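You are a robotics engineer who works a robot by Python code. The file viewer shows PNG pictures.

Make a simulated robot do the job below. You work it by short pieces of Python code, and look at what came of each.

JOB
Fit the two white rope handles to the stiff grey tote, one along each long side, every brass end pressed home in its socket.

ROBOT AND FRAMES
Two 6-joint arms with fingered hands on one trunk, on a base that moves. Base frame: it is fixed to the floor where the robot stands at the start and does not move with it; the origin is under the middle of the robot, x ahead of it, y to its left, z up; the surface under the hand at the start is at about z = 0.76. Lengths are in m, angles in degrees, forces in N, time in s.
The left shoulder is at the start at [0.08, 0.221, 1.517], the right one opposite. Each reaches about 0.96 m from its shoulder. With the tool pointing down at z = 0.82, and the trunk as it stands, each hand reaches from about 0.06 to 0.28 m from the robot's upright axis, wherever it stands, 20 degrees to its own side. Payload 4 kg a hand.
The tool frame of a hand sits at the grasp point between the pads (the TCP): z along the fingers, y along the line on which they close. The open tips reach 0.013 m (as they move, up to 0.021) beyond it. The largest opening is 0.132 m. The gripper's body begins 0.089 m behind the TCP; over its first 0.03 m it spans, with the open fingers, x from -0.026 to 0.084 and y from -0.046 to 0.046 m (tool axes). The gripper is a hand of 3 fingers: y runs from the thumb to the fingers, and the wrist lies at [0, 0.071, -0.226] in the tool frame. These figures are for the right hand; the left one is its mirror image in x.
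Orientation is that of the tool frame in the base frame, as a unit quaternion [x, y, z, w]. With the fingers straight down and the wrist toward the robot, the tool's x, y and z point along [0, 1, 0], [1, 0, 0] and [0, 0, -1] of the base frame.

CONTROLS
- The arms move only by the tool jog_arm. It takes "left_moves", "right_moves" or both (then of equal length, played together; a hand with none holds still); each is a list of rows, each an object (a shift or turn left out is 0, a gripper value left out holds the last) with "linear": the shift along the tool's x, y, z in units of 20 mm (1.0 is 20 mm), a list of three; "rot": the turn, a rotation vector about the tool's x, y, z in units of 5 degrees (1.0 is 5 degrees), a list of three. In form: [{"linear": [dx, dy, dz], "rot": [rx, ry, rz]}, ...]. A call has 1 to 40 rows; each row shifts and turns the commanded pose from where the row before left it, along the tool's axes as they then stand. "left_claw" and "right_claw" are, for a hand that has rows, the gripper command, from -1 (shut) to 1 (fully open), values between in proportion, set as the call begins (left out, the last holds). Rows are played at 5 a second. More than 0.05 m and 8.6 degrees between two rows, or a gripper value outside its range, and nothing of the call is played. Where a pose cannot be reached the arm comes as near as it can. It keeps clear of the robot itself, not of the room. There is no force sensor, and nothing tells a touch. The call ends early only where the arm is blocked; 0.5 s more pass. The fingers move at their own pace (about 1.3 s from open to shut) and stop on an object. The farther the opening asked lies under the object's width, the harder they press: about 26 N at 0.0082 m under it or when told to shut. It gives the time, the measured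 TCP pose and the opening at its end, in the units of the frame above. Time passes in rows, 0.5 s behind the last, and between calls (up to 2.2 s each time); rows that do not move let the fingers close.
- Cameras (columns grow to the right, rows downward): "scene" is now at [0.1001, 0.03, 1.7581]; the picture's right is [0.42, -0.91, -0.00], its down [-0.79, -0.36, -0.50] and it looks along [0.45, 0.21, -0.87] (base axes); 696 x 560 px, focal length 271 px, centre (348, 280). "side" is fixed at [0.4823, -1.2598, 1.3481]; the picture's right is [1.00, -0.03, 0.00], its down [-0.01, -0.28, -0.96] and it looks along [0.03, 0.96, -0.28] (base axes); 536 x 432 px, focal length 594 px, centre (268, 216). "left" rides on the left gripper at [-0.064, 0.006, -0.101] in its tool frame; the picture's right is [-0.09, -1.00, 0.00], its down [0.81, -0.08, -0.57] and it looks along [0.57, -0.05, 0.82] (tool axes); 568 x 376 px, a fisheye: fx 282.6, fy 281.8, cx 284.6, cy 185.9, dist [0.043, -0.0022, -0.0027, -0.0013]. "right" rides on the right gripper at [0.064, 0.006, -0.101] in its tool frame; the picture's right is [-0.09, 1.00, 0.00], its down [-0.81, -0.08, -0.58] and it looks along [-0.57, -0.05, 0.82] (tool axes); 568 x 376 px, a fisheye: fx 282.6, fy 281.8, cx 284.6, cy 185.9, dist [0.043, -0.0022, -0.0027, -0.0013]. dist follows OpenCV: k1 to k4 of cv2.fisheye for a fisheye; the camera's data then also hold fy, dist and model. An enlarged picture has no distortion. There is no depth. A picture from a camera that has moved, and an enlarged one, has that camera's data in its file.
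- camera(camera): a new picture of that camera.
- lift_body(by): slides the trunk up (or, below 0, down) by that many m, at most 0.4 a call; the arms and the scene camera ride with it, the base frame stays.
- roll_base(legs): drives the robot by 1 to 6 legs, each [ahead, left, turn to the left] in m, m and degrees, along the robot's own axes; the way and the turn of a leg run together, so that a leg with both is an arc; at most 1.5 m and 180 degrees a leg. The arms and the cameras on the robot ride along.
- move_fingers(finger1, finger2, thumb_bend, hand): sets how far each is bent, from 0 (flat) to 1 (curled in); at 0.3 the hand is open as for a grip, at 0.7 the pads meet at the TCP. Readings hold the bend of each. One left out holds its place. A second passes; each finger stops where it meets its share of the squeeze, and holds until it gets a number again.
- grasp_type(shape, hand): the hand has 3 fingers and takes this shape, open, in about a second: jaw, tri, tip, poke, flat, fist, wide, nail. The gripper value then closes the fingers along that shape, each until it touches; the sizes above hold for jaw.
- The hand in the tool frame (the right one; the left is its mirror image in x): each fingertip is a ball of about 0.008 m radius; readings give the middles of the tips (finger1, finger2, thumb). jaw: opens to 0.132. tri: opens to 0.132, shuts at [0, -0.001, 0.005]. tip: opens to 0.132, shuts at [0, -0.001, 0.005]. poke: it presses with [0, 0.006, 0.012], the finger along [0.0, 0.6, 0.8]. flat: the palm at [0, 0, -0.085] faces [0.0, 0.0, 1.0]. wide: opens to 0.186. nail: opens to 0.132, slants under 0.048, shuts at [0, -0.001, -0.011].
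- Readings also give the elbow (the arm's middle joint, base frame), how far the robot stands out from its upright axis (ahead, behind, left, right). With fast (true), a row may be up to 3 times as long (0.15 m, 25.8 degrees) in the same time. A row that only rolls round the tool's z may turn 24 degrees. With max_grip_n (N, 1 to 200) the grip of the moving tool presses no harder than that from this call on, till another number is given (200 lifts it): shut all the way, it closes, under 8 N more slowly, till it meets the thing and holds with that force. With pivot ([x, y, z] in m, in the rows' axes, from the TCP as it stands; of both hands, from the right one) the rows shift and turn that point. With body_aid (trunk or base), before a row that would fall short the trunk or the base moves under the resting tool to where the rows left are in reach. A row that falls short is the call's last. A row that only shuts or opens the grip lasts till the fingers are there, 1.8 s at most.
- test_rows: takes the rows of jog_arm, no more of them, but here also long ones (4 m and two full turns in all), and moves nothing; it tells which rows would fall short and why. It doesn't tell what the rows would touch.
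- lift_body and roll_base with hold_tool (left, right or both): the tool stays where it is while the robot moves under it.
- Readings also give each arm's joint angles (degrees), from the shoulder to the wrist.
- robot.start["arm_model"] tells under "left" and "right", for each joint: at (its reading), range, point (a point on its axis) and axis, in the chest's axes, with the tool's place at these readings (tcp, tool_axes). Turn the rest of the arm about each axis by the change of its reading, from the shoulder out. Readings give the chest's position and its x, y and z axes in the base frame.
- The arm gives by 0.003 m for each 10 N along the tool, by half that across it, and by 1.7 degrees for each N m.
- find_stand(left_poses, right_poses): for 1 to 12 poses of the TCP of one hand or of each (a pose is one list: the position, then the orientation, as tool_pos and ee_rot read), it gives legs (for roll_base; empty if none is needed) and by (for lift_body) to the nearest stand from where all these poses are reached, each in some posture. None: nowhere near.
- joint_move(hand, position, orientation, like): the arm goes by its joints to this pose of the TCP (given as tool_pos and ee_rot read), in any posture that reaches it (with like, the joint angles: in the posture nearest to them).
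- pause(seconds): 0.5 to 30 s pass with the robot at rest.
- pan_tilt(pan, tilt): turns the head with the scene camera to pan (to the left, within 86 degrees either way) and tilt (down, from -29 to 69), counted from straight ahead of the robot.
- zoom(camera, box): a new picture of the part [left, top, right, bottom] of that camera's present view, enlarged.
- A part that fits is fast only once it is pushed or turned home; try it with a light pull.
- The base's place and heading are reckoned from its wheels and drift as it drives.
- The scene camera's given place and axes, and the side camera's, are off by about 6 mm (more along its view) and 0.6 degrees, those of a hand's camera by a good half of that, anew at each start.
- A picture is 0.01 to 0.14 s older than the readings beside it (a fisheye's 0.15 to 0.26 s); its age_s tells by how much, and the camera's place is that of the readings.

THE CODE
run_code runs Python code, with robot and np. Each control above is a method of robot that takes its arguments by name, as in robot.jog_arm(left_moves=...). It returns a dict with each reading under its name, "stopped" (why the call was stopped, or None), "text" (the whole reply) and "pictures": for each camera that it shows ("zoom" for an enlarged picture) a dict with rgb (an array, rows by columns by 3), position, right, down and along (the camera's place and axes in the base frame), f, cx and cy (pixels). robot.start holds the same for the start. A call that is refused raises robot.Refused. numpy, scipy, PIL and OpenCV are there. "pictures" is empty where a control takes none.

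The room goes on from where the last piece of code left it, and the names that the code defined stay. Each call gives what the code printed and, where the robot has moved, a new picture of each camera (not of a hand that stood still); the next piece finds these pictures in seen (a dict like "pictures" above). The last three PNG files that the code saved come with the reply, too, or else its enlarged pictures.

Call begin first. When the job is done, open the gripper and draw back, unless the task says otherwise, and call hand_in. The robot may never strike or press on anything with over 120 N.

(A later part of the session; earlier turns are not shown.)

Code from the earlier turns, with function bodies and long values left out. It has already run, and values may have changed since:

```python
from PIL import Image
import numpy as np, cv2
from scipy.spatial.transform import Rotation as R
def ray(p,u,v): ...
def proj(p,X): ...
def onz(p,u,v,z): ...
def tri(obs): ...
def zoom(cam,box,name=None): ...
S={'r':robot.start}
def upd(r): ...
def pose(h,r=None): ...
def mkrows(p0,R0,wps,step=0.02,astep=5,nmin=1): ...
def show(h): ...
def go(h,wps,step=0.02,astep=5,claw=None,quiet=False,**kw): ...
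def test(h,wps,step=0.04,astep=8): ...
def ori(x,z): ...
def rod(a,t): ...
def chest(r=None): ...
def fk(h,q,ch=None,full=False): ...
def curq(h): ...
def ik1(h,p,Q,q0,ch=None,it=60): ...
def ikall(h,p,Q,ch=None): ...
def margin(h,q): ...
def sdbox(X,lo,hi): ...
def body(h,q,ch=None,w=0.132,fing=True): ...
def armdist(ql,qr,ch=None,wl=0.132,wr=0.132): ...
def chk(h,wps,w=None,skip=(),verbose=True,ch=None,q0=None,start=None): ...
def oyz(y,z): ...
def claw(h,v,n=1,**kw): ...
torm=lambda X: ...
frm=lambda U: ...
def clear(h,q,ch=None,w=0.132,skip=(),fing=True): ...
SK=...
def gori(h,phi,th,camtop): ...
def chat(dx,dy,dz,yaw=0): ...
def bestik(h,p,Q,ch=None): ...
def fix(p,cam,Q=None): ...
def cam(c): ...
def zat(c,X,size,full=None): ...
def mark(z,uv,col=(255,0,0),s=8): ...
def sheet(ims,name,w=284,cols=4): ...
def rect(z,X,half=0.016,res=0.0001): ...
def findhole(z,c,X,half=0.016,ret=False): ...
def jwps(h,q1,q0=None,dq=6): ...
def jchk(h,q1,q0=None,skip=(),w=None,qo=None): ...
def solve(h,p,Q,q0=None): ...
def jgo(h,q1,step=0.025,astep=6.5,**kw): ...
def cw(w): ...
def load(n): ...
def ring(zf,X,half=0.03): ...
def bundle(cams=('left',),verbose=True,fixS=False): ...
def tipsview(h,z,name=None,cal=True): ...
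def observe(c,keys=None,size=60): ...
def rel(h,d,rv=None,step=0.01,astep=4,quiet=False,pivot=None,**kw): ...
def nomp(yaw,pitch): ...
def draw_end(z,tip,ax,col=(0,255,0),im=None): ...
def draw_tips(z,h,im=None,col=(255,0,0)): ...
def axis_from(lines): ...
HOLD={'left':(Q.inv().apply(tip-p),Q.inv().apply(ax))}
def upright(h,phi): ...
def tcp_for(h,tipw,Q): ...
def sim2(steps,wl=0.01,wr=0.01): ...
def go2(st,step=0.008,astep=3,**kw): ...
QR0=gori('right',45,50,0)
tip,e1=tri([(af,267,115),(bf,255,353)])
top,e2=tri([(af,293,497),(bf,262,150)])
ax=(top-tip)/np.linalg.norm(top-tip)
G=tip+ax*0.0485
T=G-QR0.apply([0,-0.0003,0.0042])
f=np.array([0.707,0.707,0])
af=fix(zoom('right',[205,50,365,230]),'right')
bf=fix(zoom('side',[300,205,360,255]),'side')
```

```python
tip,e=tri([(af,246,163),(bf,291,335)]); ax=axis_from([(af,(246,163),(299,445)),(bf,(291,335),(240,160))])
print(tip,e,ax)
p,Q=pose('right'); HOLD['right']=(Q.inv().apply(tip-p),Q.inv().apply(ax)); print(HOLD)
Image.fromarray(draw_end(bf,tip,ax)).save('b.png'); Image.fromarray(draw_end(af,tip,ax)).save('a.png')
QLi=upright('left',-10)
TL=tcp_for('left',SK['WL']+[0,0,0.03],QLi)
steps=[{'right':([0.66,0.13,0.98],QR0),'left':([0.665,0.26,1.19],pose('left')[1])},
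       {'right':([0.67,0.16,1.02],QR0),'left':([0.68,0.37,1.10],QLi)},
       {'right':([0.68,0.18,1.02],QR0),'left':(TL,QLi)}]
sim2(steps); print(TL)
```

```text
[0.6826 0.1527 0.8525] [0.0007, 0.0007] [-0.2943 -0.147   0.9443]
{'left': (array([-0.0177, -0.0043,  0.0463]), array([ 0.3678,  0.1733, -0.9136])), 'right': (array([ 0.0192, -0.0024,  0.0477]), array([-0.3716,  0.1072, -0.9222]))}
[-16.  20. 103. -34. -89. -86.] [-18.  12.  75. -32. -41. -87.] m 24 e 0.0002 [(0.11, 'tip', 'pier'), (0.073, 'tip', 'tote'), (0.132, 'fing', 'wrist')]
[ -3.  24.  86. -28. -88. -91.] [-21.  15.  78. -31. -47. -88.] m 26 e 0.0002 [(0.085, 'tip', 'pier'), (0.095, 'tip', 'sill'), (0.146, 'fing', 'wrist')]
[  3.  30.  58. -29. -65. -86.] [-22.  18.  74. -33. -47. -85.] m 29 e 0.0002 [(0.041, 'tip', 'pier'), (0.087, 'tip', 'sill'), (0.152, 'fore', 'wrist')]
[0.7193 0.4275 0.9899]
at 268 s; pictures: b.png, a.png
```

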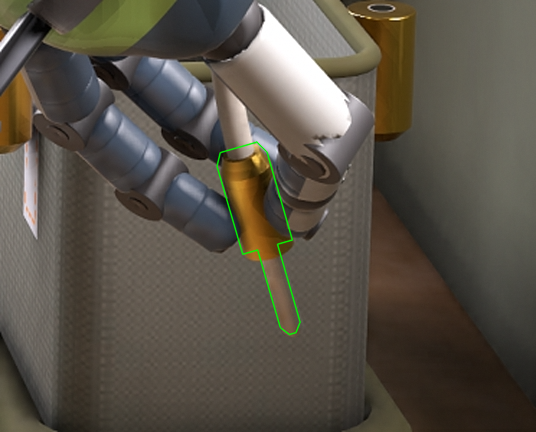

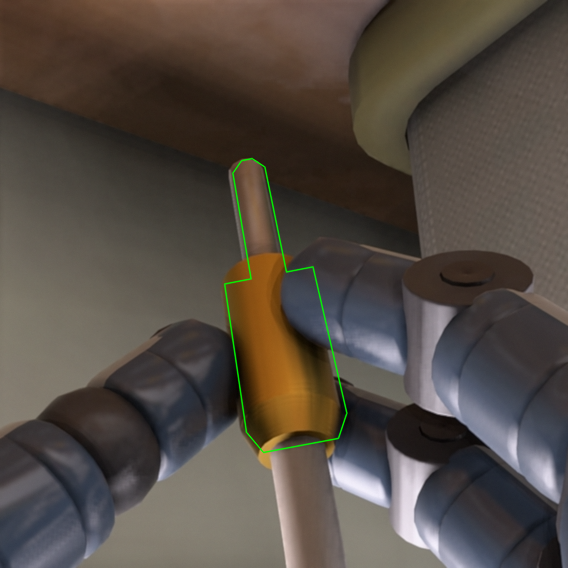

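```python
steps=[{'right':([0.65,0.13,0.98],QR0),'left':([0.665,0.26,1.19],pose('left')[1])},
       {'right':([0.63,0.17,1.02],QR0),'left':([0.68,0.37,1.10],QLi)},
       {'right':([0.625,0.20,1.02],QR0),'left':(TL,QLi)}]
sim2(steps)
for s in steps: go2(s,step=0.01)
af=fix(zoom('left',[215,40,365,230],'a'),'left'); bf=fix(zoom('side',[305,155,365,210],'b'),'side')
```

```text
[-16.  20. 103. -34. -89. -86.] [-18.  11.  77. -32. -42. -87.] m 24 e 0.0002 [(0.11, 'tip', 'pier'), (0.073, 'tip', 'tote'), (0.132, 'fing', 'wrist')]
[ -3.  24.  86. -28. -88. -91.] [-24.  10.  86. -33. -51. -85.] m 26 e 0.0002 [(0.085, 'tip', 'pier'), (0.104, 'tip', 'tote'), (0.141, 'fore', 'wrist')]
[  3.  30.  58. -29. -65. -86.] [-27.  11.  84. -36. -52. -81.] m 29 e 0.0002 [(0.041, 'tip', 'pier'), (0.094, 'tip', 'tote'), (0.138, 'fore', 'wrist')]
right t 269.9 pos [0.6507 0.1284 0.9788] x [-0.54  -0.54  -0.646] z [ 0.454  0.459 -0.764] w 0.0049 q [-17.8, 10.9, 0.0, 77.1, -31.6, -40.8, -87.0]
left t 269.9 pos [0.6668 0.2613 1.19  ] x [ 0.789 -0.174  0.59 ] z [ 0.543 -0.255 -0.8  ] w 0.0077 q [-16.1, 19.8, 0.0, 103.5, -34.5, -89.0, -85.8]
right t 274.5 pos [0.6309 0.1706 1.0223] x [-0.543 -0.542 -0.641] z [ 0.456  0.451 -0.767] w 0.0039 q [-23.9, 9.7, 0.0, 85.8, -33.4, -50.8, -85.2]
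left t 274.5 pos [0.6784 0.3694 1.1014] x [ 0.925 -0.095  0.367] z [ 0.34  -0.219 -0.914] w 0.0077 q [-3.5, 23.7, 0.0, 86.9, -28.5, -88.0, -91.2]
right t 277.8 pos [0.6239 0.2013 1.0189] x [-0.544 -0.539 -0.643] z [ 0.455  0.454 -0.766] w 0.0039 q [-27.5, 10.7, 0.0, 84.0, -36.1, -52.2, -80.8]
left t 277.8 pos [0.7203 0.4271 0.9869] x [ 0.926 -0.092  0.367] z [ 0.34  -0.221 -0.914] w 0.0075 q [2.7, 30.0, 0.0, 57.8, -28.8, -65.1, -85.7]
at 278 s; pictures: scene, right, left, side, a.png, b.png
```

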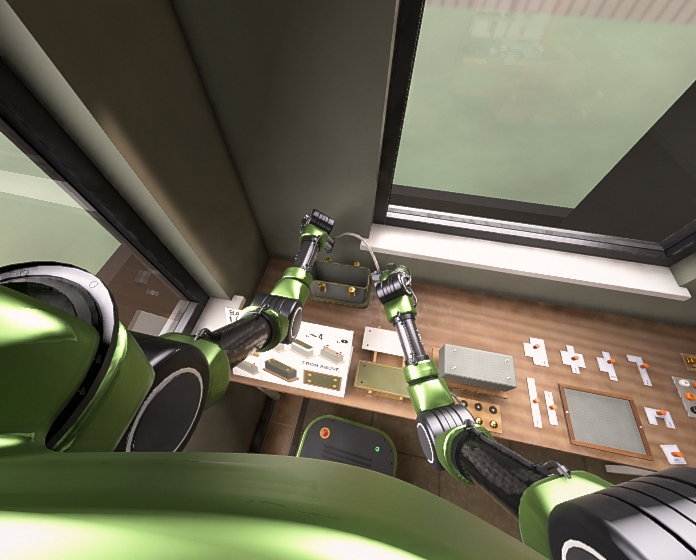

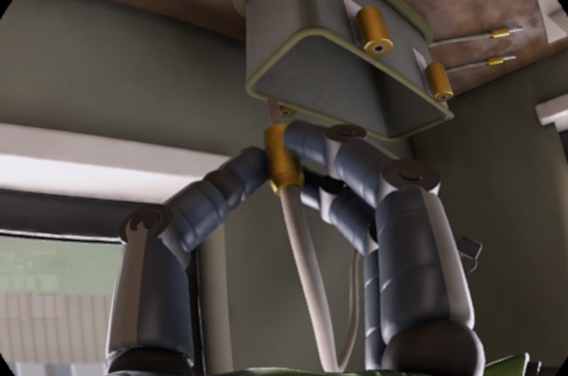

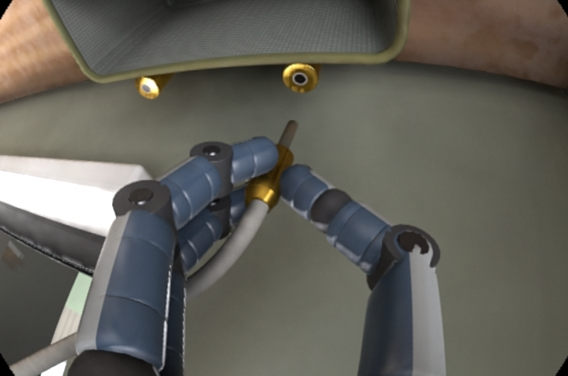

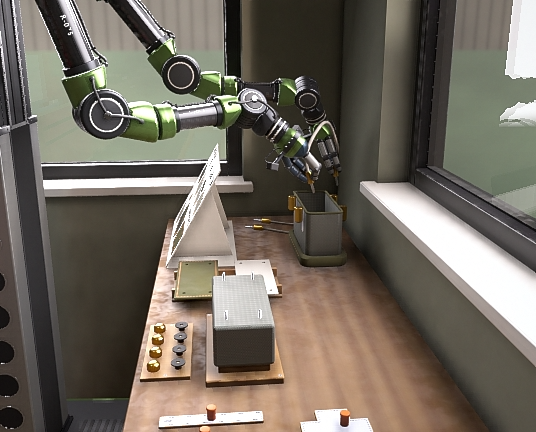

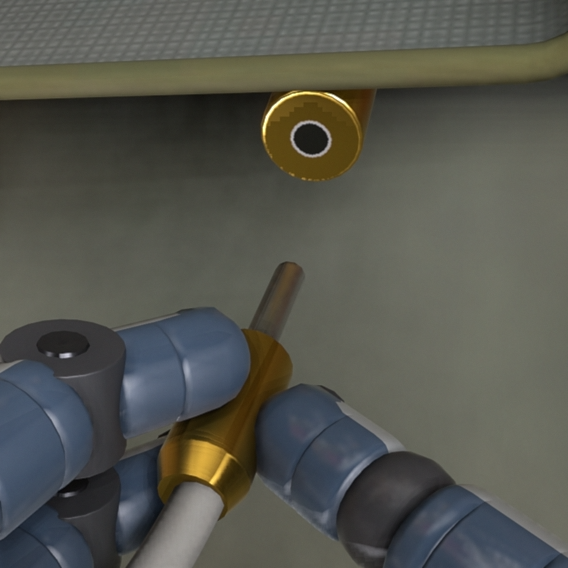

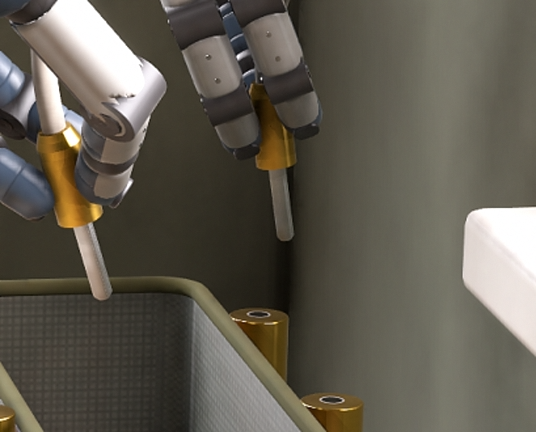

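```python
def meas(h,views,k=None):
    """views: (picture, tip uv, a second uv up the axis, hole uv or None)"""
    tip,e=tri([(v[0],*v[1]) for v in views]); ax=axis_from([(v[0],v[1],v[2]) for v in views])
    p,Q=pose(h); HOLD[h]=(Q.inv().apply(tip-p),Q.inv().apply(ax))
    print('tip',tip,e,'axis',ax,'tilt',round(np.degrees(np.arccos(ax[2])),1),'hold',HOLD[h])
    hv=[(v[0],*v[3]) for v in views if len(v)>3 and v[3] is not None]; hole=None
    if len(hv)>1:
        hole,e=tri(hv); print('hole',hole,e,'hole-tip mm',(hole-tip)*1000)
    return tip,ax,hole
tip,ax,hole=meas('left',[(af,(290,267),(193,495),(311,139)),(bf,(286,240),(274,130),(258,314))])
Image.fromarray(draw_end(bf,tip,ax)).save('b.png'); Image.fromarray(draw_end(af,tip,ax)).save('a.png')
```

```text
tip [0.7282 0.4236 0.9383] [0.0007, 0.0007] axis [-0.1424 -0.0422  0.9889] tilt 8.5 hold (array([-0.0101, -0.0063,  0.0479]), array([ 0.2347,  0.2359, -0.943 ]))
hole [0.7182 0.4231 0.9098] [0.001, 0.001] hole-tip mm [-10.0387  -0.5227 -28.525 ]
at 278 s; pictures: b.png, a.png
```

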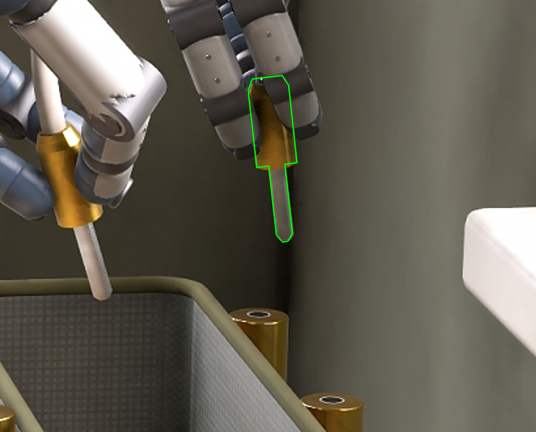

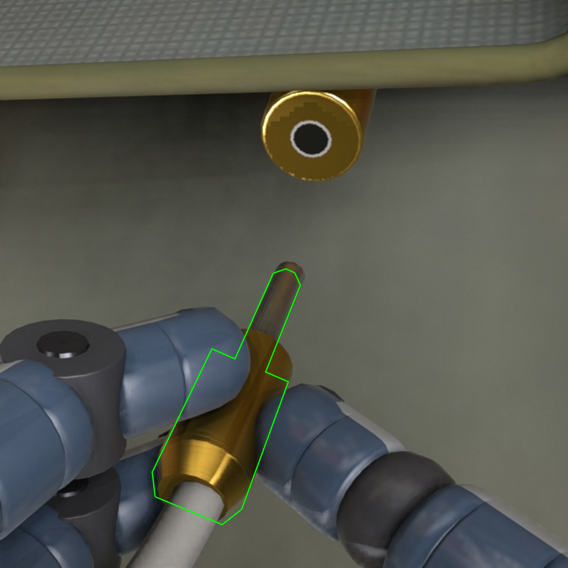

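```python
def align(h,tip,ax,target,yaw=0,dry=False,step=0.004):
    p,Q=pose(h); w=np.cross(ax,[0,0,1.]); ang=np.arctan2(np.linalg.norm(w),ax[2]); dR=R.from_euler('z',yaw,degrees=True)*R.from_rotvec(w/max(np.linalg.norm(w),1e-9)*ang)
    p1=np.array(target)+dR.apply(p-tip); Q1=dR*Q
    ok,q=chk(h,[(p1,Q1),(p1-[0,0,0.04],Q1)],skip=('tote',),w=0.008)
    if ok and not dry: go(h,[(p1,Q1)],step=step,astep=1.5)
def look(h,k,dz=0.012,sz=110):
    X=SK[k]+[0,0,dz]
    a_=fix(zat(h,X+[0,0,0.008],sz),h); b_=fix(zat('side',X+[0,0,0.005],36),'side')
    Image.fromarray(a_['rgb']).save('a.png'); Image.fromarray(b_['rgb']).save('b.png'); return a_,b_
align('left',tip,ax,hole+[0,0,0.007])
af,bf=look('left','WL',sz=130)
```

```text
[0.7173 0.4286 0.9658] q [  4.  38.  43. -26. -66. -88.] margin 41.3 err 0.0001 jump 8 (0.041, 'tip', 'pier') (0.143, 'fore', 'wrist')
[0.7173 0.4286 0.9258] q [  4.  44.  25. -29. -55. -81.] margin 23.0 err 0.0001 jump 8 (0.043, 'tip', 'pier') (0.148, 'fore', 'wrist')
left t 279.5 pos [0.7184 0.4282 0.966 ] x [ 0.968 -0.08   0.236] z [ 0.208 -0.262 -0.942] w 0.0075 q [3.8, 37.4, 0.0, 43.5, -25.9, -65.6, -87.5]
at 280 s; pictures: scene, left, side, a.png, b.png
```

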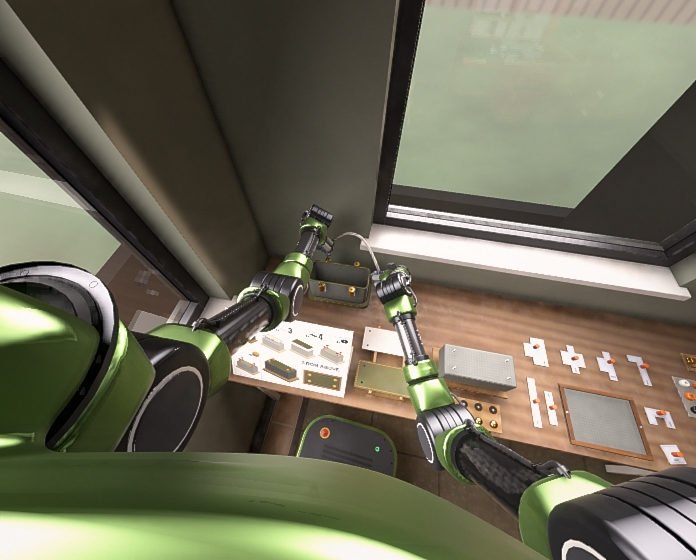

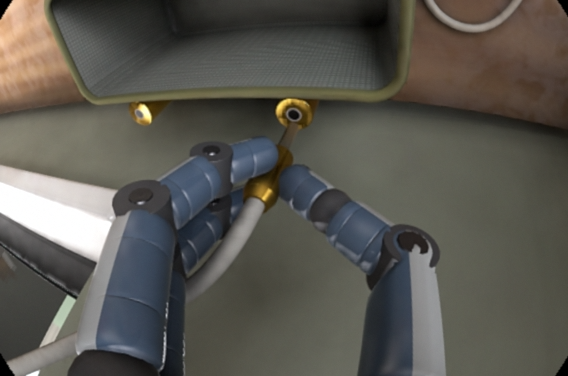

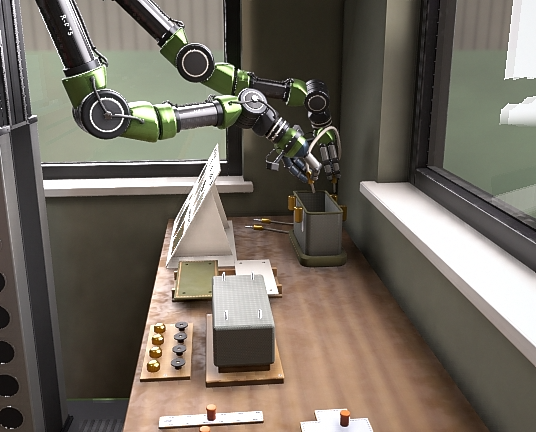

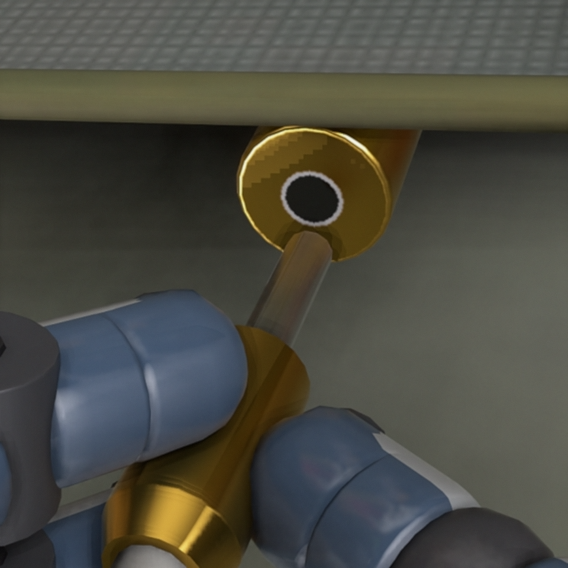

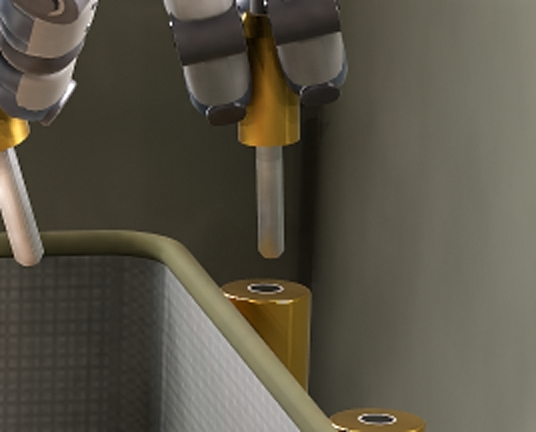

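```python
tip,ax,hole=meas('left',[(af,(309,242),(150,566),(312,198)),(bf,(271,256),(268,100),(265.5,288))])
d=hole-tip
rel('left',[d[0],d[1],d[2]+0.0025],step=0.002)
af,bf=look('left','WL',sz=80)
```

```text
tip [0.7199 0.4233 0.9181] [0.0005, 0.0005] axis [-0.0519 -0.0154  0.9985] tilt 3.1 hold (array([-0.0094, -0.0069,  0.0468]), array([ 0.1869,  0.259 , -0.9476]))
hole [0.7184 0.4218 0.9102] [0.0007, 0.0007] hole-tip mm [-1.5147 -1.5214 -7.8387]
left t 280.5 pos [0.7165 0.4275 0.9621] x [ 0.968 -0.079  0.24 ] z [ 0.212 -0.264 -0.941] w 0.0075 q [3.6, 37.5, 0.0, 42.6, -26.2, -64.9, -87.0]
at 280 s; pictures: scene, left, side, a.png, b.png
```

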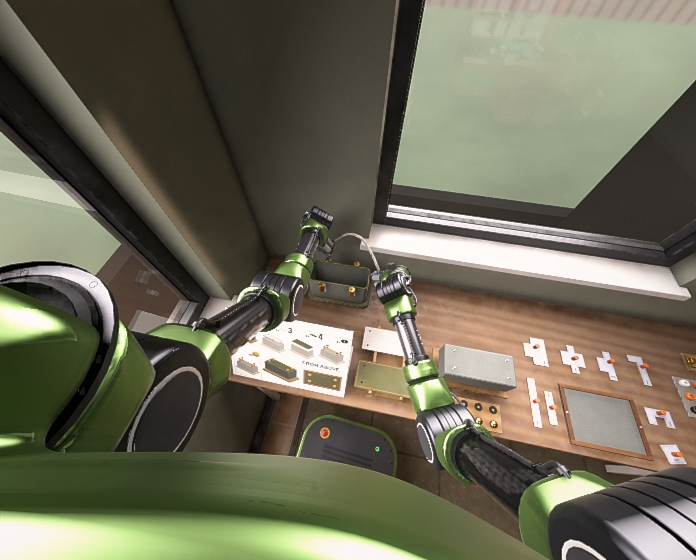

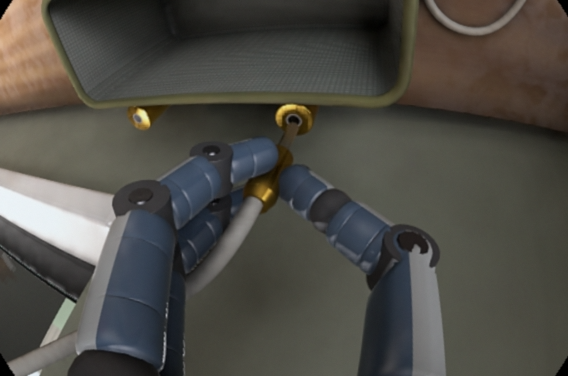

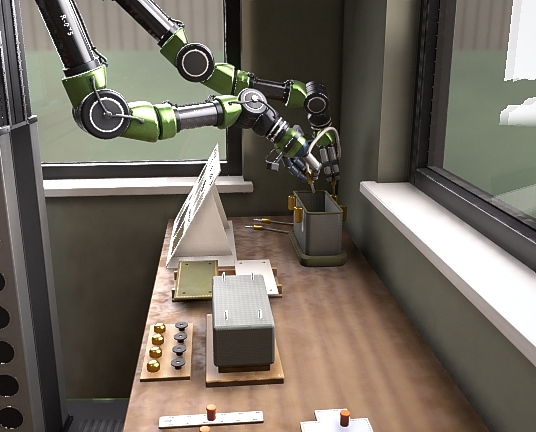

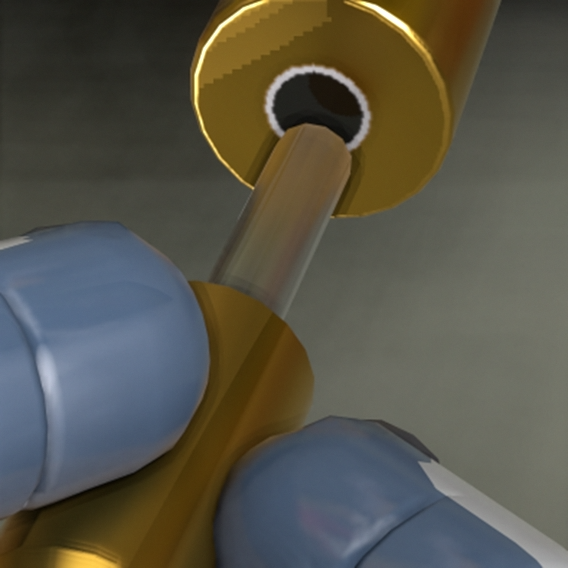

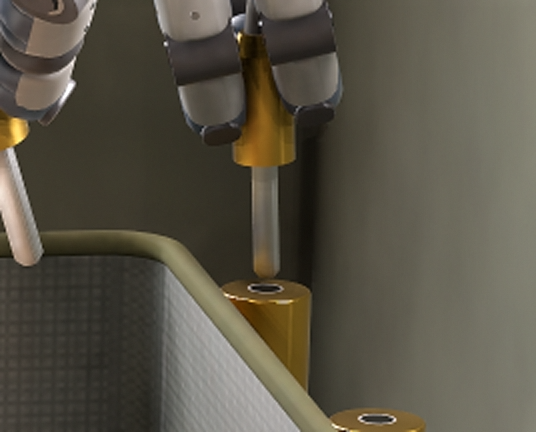

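```python
tip,ax,hole=meas('left',[(af,(320,142),(250,295),(318,108)),(bf,(266.5,276),(263.5,120),(265.5,288))])
align('left',tip,ax,hole+[0,0,0.0015],step=0.002)
af,bf=look('left','WL',sz=80); i1=[af['rgb'],bf['rgb']]
sheet(i1,'a',w=568,cols=2)
```

```text
tip [0.7185 0.4219 0.9132] [0.0008, 0.0008] axis [-0.05   -0.0024  0.9987] tilt 2.9 hold (array([-0.0094, -0.0065,  0.048 ]), array([ 0.1916,  0.2479, -0.9496]))
hole [0.7179 0.4209 0.9101] [0.0012, 0.0012] hole-tip mm [-0.6357 -0.9439 -3.0314]
[0.7183 0.4267 0.9606] q [  4.  41.  36. -26. -65. -87.] margin 33.8 err 0.0001 jump 7 (0.038, 'palm', 'pier') (0.149, 'fore', 'wrist')
[0.7183 0.4267 0.9206] q [  4.  48.  17. -30. -53. -80.] margin 14.9 err 0.0066 jump 11 (0.038, 'palm', 'pier') (0.15, 'fore', 'wrist')
at 280 s; pictures: b.png, a.png
```

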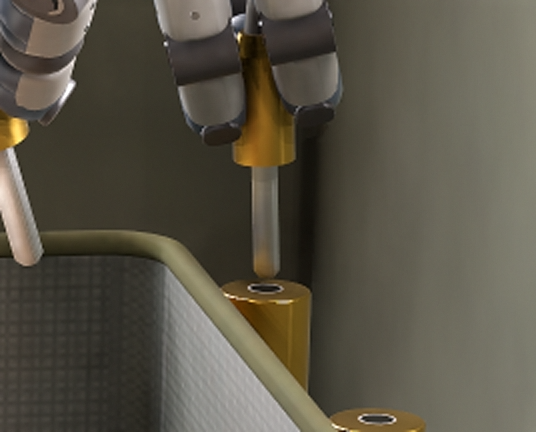

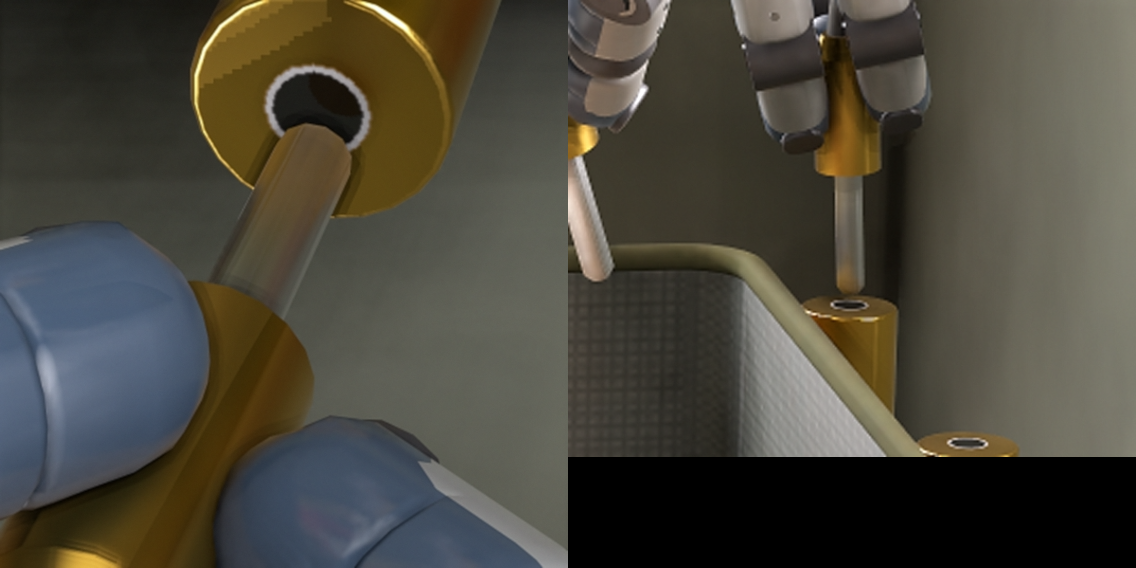

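```python
rel('left',[0,0,0.010],step=0.004)
r=upd(robot.lift_body(by=-0.05,hold_tool='both')); show('left'); show('right')
p,Q=pose('left'); tip=p+Q.apply(HOLD['left'][0]); ax=Q.apply(HOLD['left'][1])
align('left',tip,ax,hole+[0,0,0.004],step=0.003)
af,bf=look('left','WL',sz=80)
```

```text
left t 281.5 pos [0.7165 0.4276 0.9712] x [ 0.968 -0.077  0.24 ] z [ 0.212 -0.264 -0.941] w 0.0075 q [3.6, 36.7, 0.0, 45.5, -25.8, -66.8, -88.0]
left t 282.8 pos [0.7167 0.4271 0.9716] x [ 0.968 -0.079  0.238] z [ 0.21  -0.264 -0.941] w 0.0075 q [3.6, 34.9, 0.0, 56.5, -24.4, -75.2, -92.1]
right t 282.8 pos [0.6248 0.201  1.0195] x [-0.544 -0.536 -0.645] z [ 0.456  0.456 -0.764] w 0.0039 q [-27.5, 11.0, 0.0, 91.4, -33.0, -58.5, -86.1]
[0.7183 0.4267 0.9631] q [  4.  38.  50. -24. -75. -92.] margin 40.1 err 0.0 jump 6 (0.038, 'palm', 'pier') (0.141, 'fore', 'wrist')
[0.7183 0.4267 0.9231] q [  4.  40.  39. -26. -67. -88.] margin 36.9 err 0.0 jump 4 (0.038, 'palm', 'pier') (0.14, 'fore', 'wrist')
left t 283.9 pos [0.7191 0.4262 0.9624] x [ 0.978 -0.079  0.191] z [ 0.164 -0.268 -0.949] w 0.0075 q [3.6, 38.1, 0.0, 50.0, -24.4, -74.7, -91.9]
at 284 s; pictures: scene, side, a.png, b.png
```

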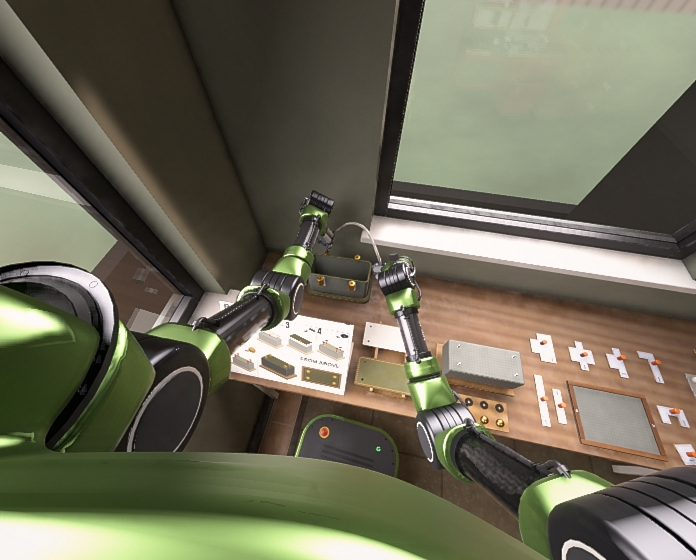

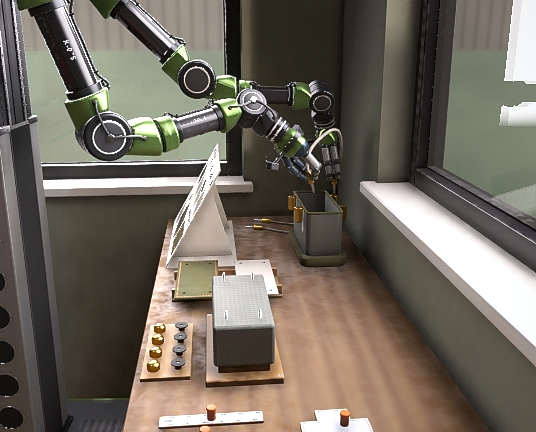

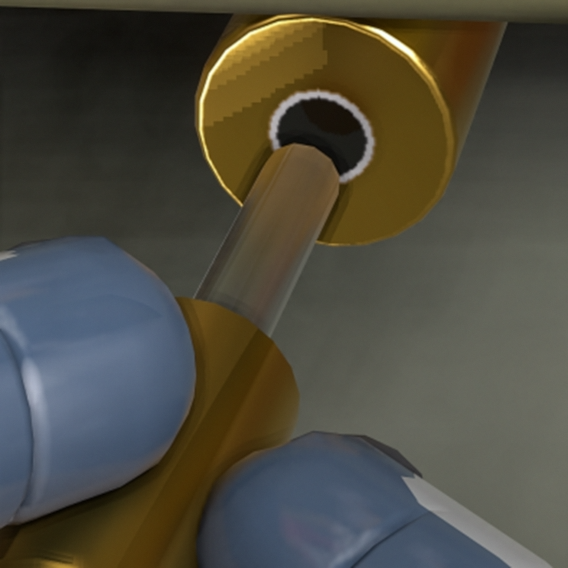

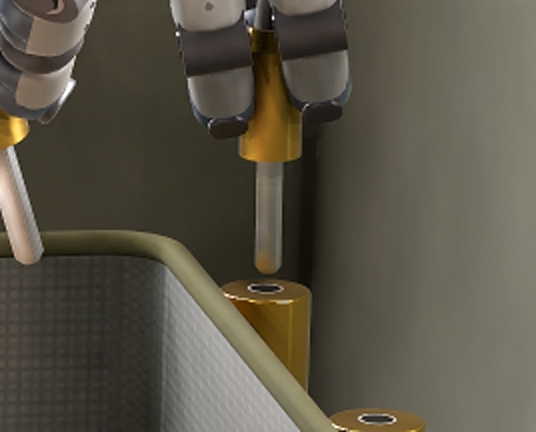

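```python
tip,ax,hole=meas('left',[(af,(306,162),(234,316),(322,137)),(bf,(267.5,272),(271.5,120),(265.5,288))])
d=hole-tip
rel('left',[d[0],d[1],d[2]+0.001],step=0.002)
rel('left',[0,0,-0.007],step=0.002); print(S['r']['left_fingertips'])
af,bf=look('left','WL',sz=110)
```

```text
tip [0.7188 0.4208 0.9146] [0.0005, 0.0005] axis [-0.0055  0.0001  1.    ] tilt 0.3 hold (array([-0.009 , -0.0067,  0.0468]), array([ 0.1856,  0.2496, -0.9504]))
hole [0.7186 0.4212 0.9106] [0.0004, 0.0004] hole-tip mm [-0.1711  0.3642 -4.0524]
left t 284.6 pos [0.7186 0.4262 0.9587] x [ 0.979 -0.079  0.189] z [ 0.162 -0.268 -0.95 ] w 0.0075 q [3.6, 38.3, 0.0, 49.1, -24.5, -74.1, -91.7]
left t 285.7 pos [0.7181 0.4266 0.9531] x [ 0.979 -0.079  0.189] z [ 0.162 -0.268 -0.95 ] w 0.0075 q [3.6, 38.5, 0.0, 47.5, -24.7, -72.9, -91.1]
[[-0.0122, 0.0081, 0.005], [0.0123, 0.0099, 0.0053], [-0.0005, -0.0076, 0.0012]]
at 286 s; pictures: scene, left, side, a.png, b.png
```

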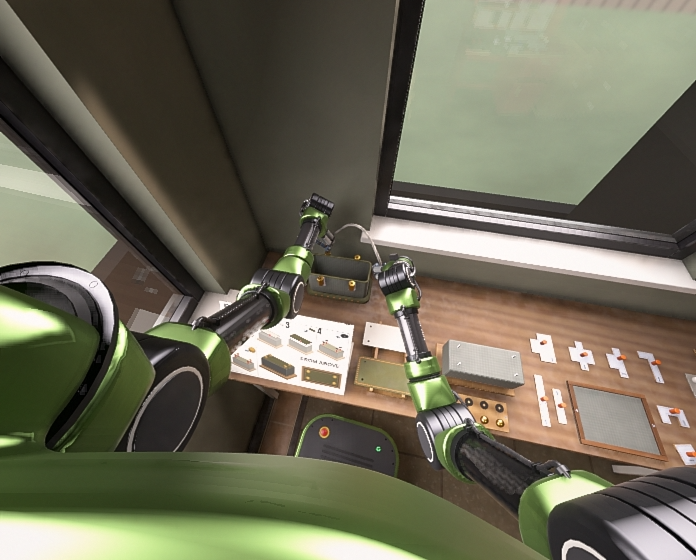

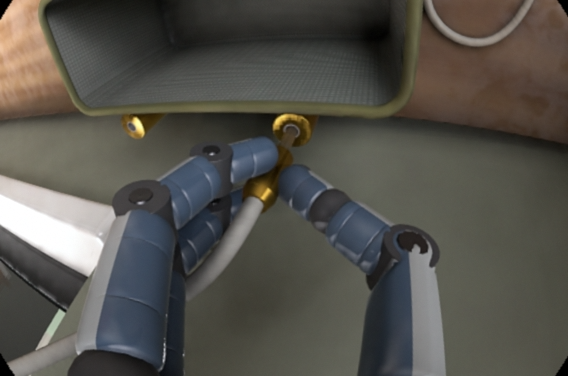

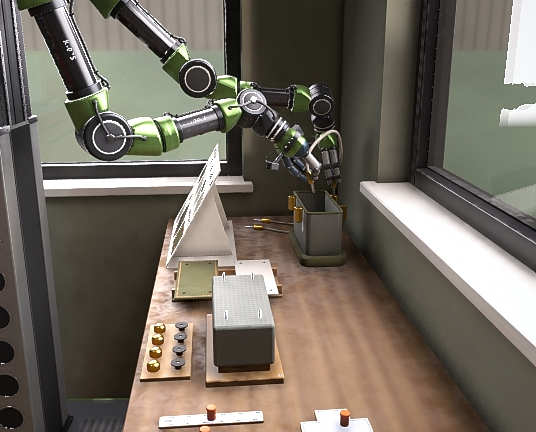

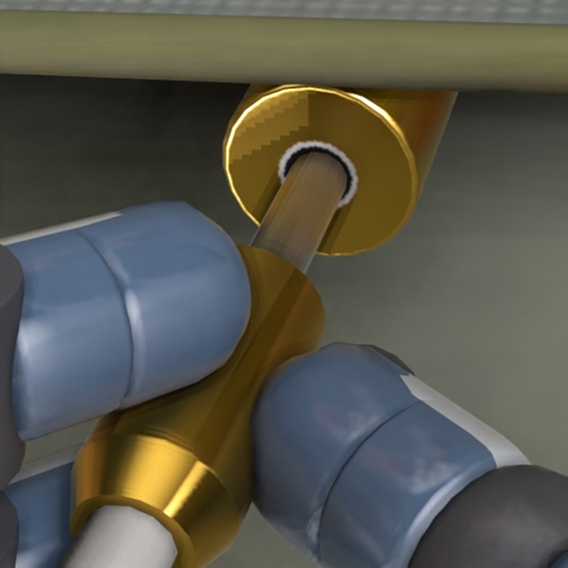

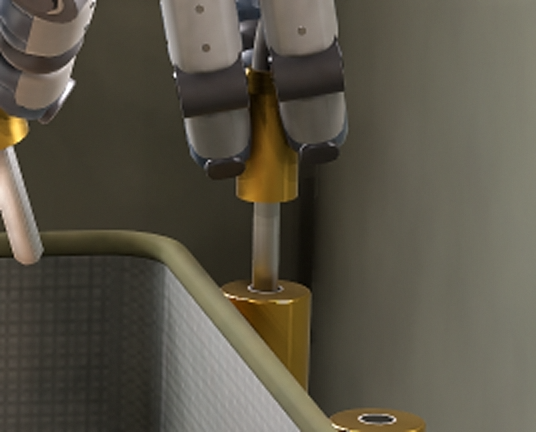

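```python
rel('left',[0,0,-0.015],step=0.0025); print(S['r']['left_fingertips'])
af,bf=look('left','WL',sz=130)
```

```text
left t 287.1 pos [0.7189 0.4268 0.9416] x [ 0.979 -0.079  0.189] z [ 0.162 -0.268 -0.95 ] w 0.0077 q [3.7, 39.6, 0.0, 43.3, -25.0, -70.1, -89.8]
[[-0.0118, 0.0087, 0.0049], [0.0123, 0.0099, 0.0053], [-0.0005, -0.0076, 0.0012]]
at 287 s; pictures: scene, left, side, a.png, b.png
```

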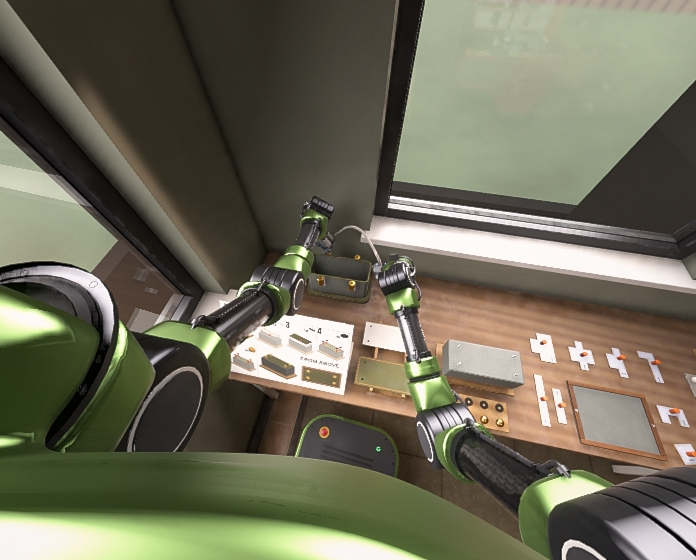

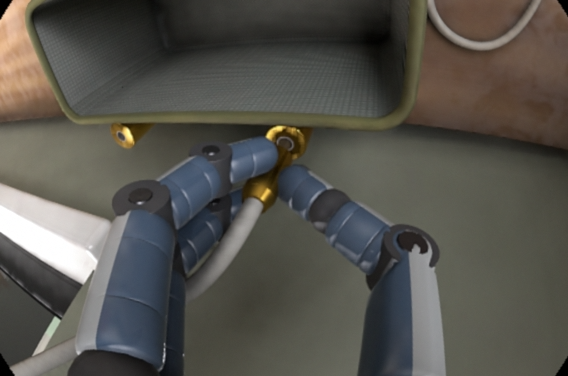

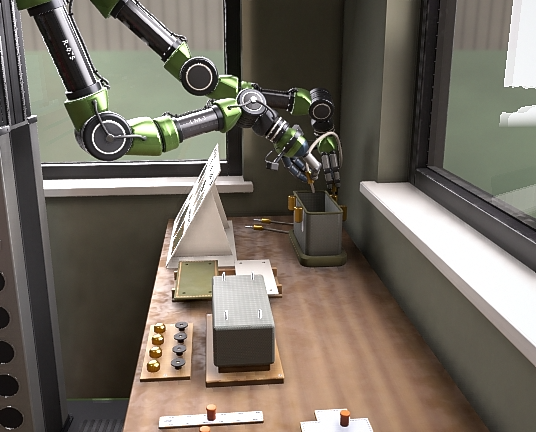

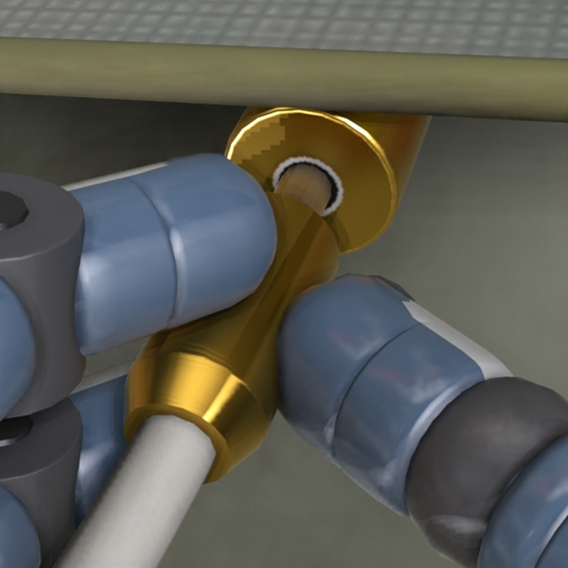

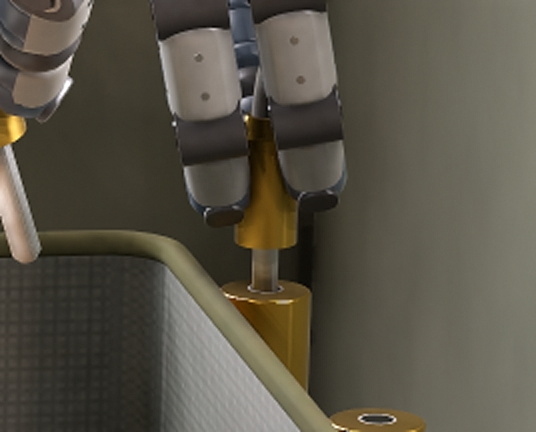

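```python
ims=[]
for i in range(3):
    rel('left',[0,0,-0.004],step=0.002); print(S['r']['left_fingertips'])
    ims.append(zat('side',SK['WL']+[0,0,0.012],30)['rgb'])
af=zat('left',SK['WL']+[0,0,0.012],130); Image.fromarray(af['rgb']).save('a.png')
sheet(ims,'b',w=400,cols=3)
```

```text
left t 287.8 pos [0.7191 0.4265 0.9395] x [ 0.978 -0.079  0.191] z [ 0.164 -0.268 -0.949] w 0.0078 q [3.6, 39.9, 0.0, 42.5, -25.1, -69.6, -89.5]
[[-0.0118, 0.0087, 0.0049], [0.0123, 0.0099, 0.0053], [-0.0005, -0.0076, 0.0012]]
left t 288.5 pos [0.7192 0.4267 0.9346] x [ 0.979 -0.079  0.189] z [ 0.162 -0.271 -0.949] w 0.0082 q [3.7, 40.4, 0.0, 40.7, -25.2, -68.5, -89.1]
[[-0.0118, 0.0087, 0.0049], [0.0123, 0.0099, 0.0053], [-0.0005, -0.0076, 0.0012]]
left t 289.5 pos [0.7208 0.4269 0.9297] x [ 0.979 -0.079  0.189] z [ 0.162 -0.269 -0.949] w 0.0082 q [3.6, 40.9, 0.0, 39.3, -25.4, -67.6, -88.6]
[[-0.0118, 0.0087, 0.0049], [0.0123, 0.0099, 0.0053], [-0.0005, -0.0076, 0.0012]]
at 289 s; pictures: scene, left, side, a.png, b.png
```

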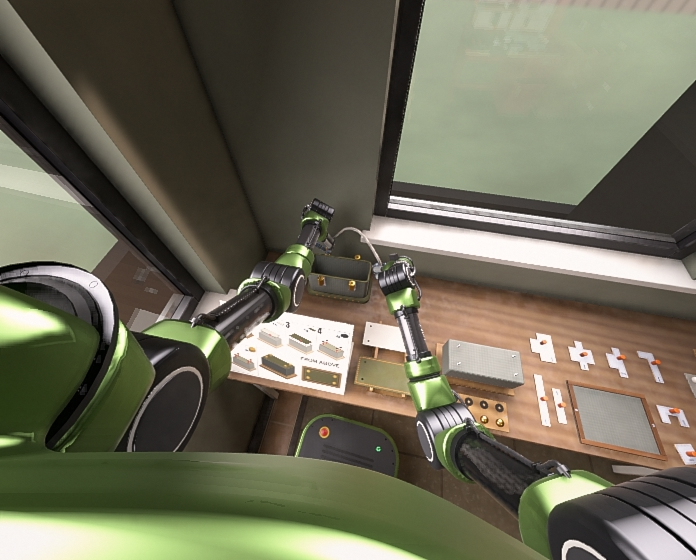

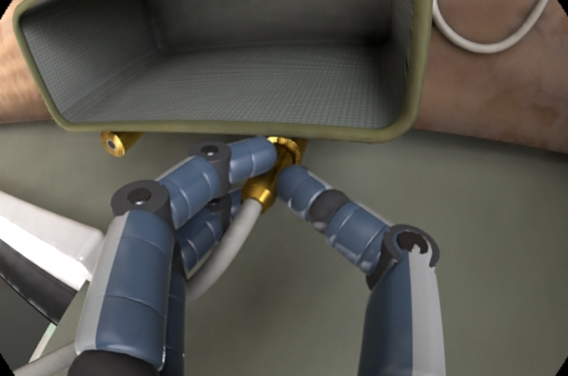

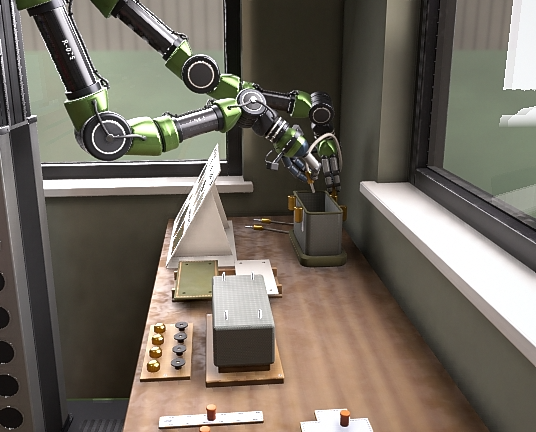

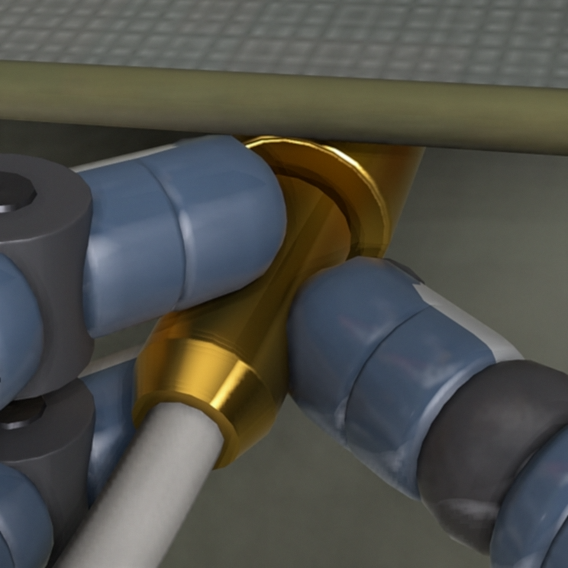

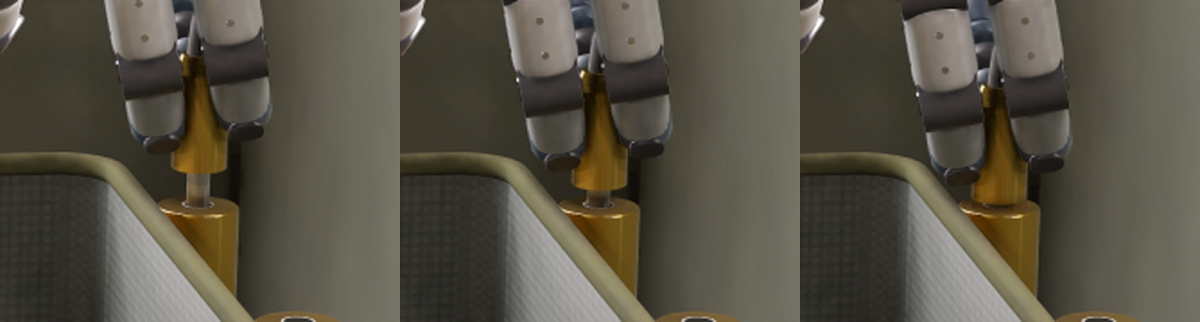

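```python
ims=[]
for dz in(0.002,0.0025):
    rel('left',[0,0,-dz],step=0.001); print(S['r']['left_fingertips'])
    ims.append(zat('side',SK['WL']+[0,0,0.008],24)['rgb'])
af=zat('left',SK['WL']+[0,0,0.005],80); Image.fromarray(af['rgb']).save('a.png')
sheet(ims,'b',w=536,cols=3)
```

```text
left t 290.2 pos [0.7208 0.427  0.9298] x [ 0.979 -0.079  0.189] z [ 0.162 -0.271 -0.949] w 0.0082 q [3.7, 41.1, 0.0, 38.4, -25.5, -67.0, -88.4]
[[-0.0118, 0.0087, 0.0049], [0.0123, 0.0099, 0.0053], [-0.0005, -0.0076, 0.0012]]
left t 290.9 pos [0.7207 0.4269 0.9296] x [ 0.978 -0.079  0.191] z [ 0.164 -0.271 -0.948] w 0.0083 q [3.7, 41.1, 0.0, 38.3, -25.5, -66.9, -88.2]
[[-0.0119, 0.0093, 0.0036], [0.0123, 0.0099, 0.0053], [-0.0005, -0.0076, 0.0012]]
at 291 s; pictures: scene, side, a.png, b.png
```

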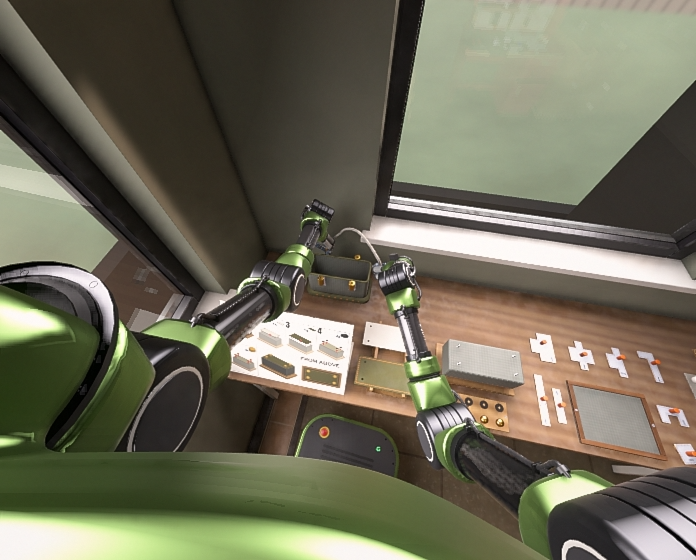

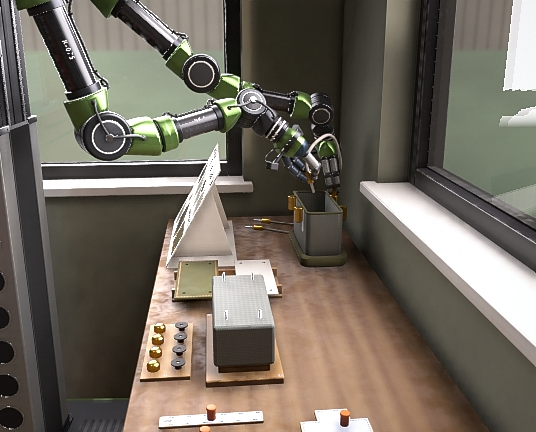

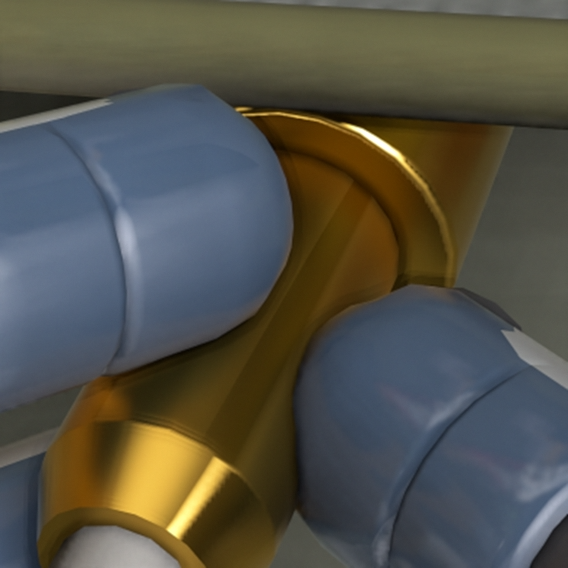

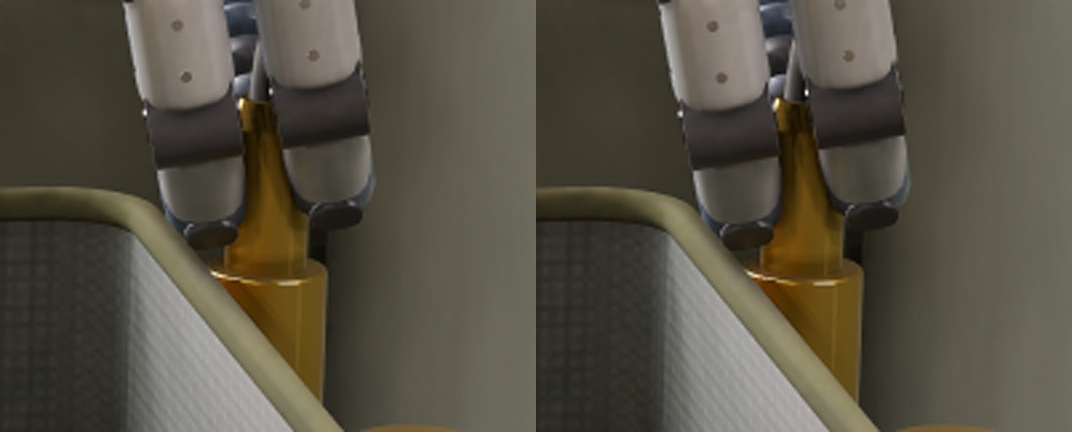

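```python
ims=[]
for dz in(0.004,0.002,0.0015):
    rel('left',[0,0,dz],step=0.001); print(S['r']['left_fingertips'])
    ims.append(zat('side',SK['WL']+[0,0,0.004],24)['rgb'])
sheet(ims,'b',w=400,cols=3)
af=zat('left',SK['WL']+[0,0,0.005],80); Image.fromarray(af['rgb']).save('a.png')
```

```text
left t 292.0 pos [0.7206 0.4269 0.9298] x [ 0.978 -0.079  0.191] z [ 0.164 -0.27  -0.949] w 0.0083 q [3.6, 40.7, 0.0, 39.3, -25.5, -67.4, -88.4]
[[-0.0119, 0.0093, 0.0036], [0.0123, 0.0099, 0.0053], [-0.0005, -0.0076, 0.0012]]
left t 292.7 pos [0.7205 0.4268 0.9299] x [ 0.979 -0.077  0.189] z [ 0.162 -0.269 -0.949] w 0.0083 q [3.6, 40.4, 0.0, 40.0, -25.5, -67.8, -88.5]
[[-0.0119, 0.0093, 0.0036], [0.0123, 0.0099, 0.0053], [-0.0005, -0.0076, 0.0012]]
left t 293.4 pos [0.7204 0.4268 0.9301] x [ 0.979 -0.077  0.189] z [ 0.162 -0.269 -0.949] w 0.0083 q [3.6, 40.2, 0.0, 40.3, -25.5, -67.9, -88.5]
[[-0.0119, 0.0093, 0.0036], [0.0123, 0.0099, 0.0053], [-0.0005, -0.0076, 0.0012]]
at 293 s; pictures: scene, side, b.png, a.png
```

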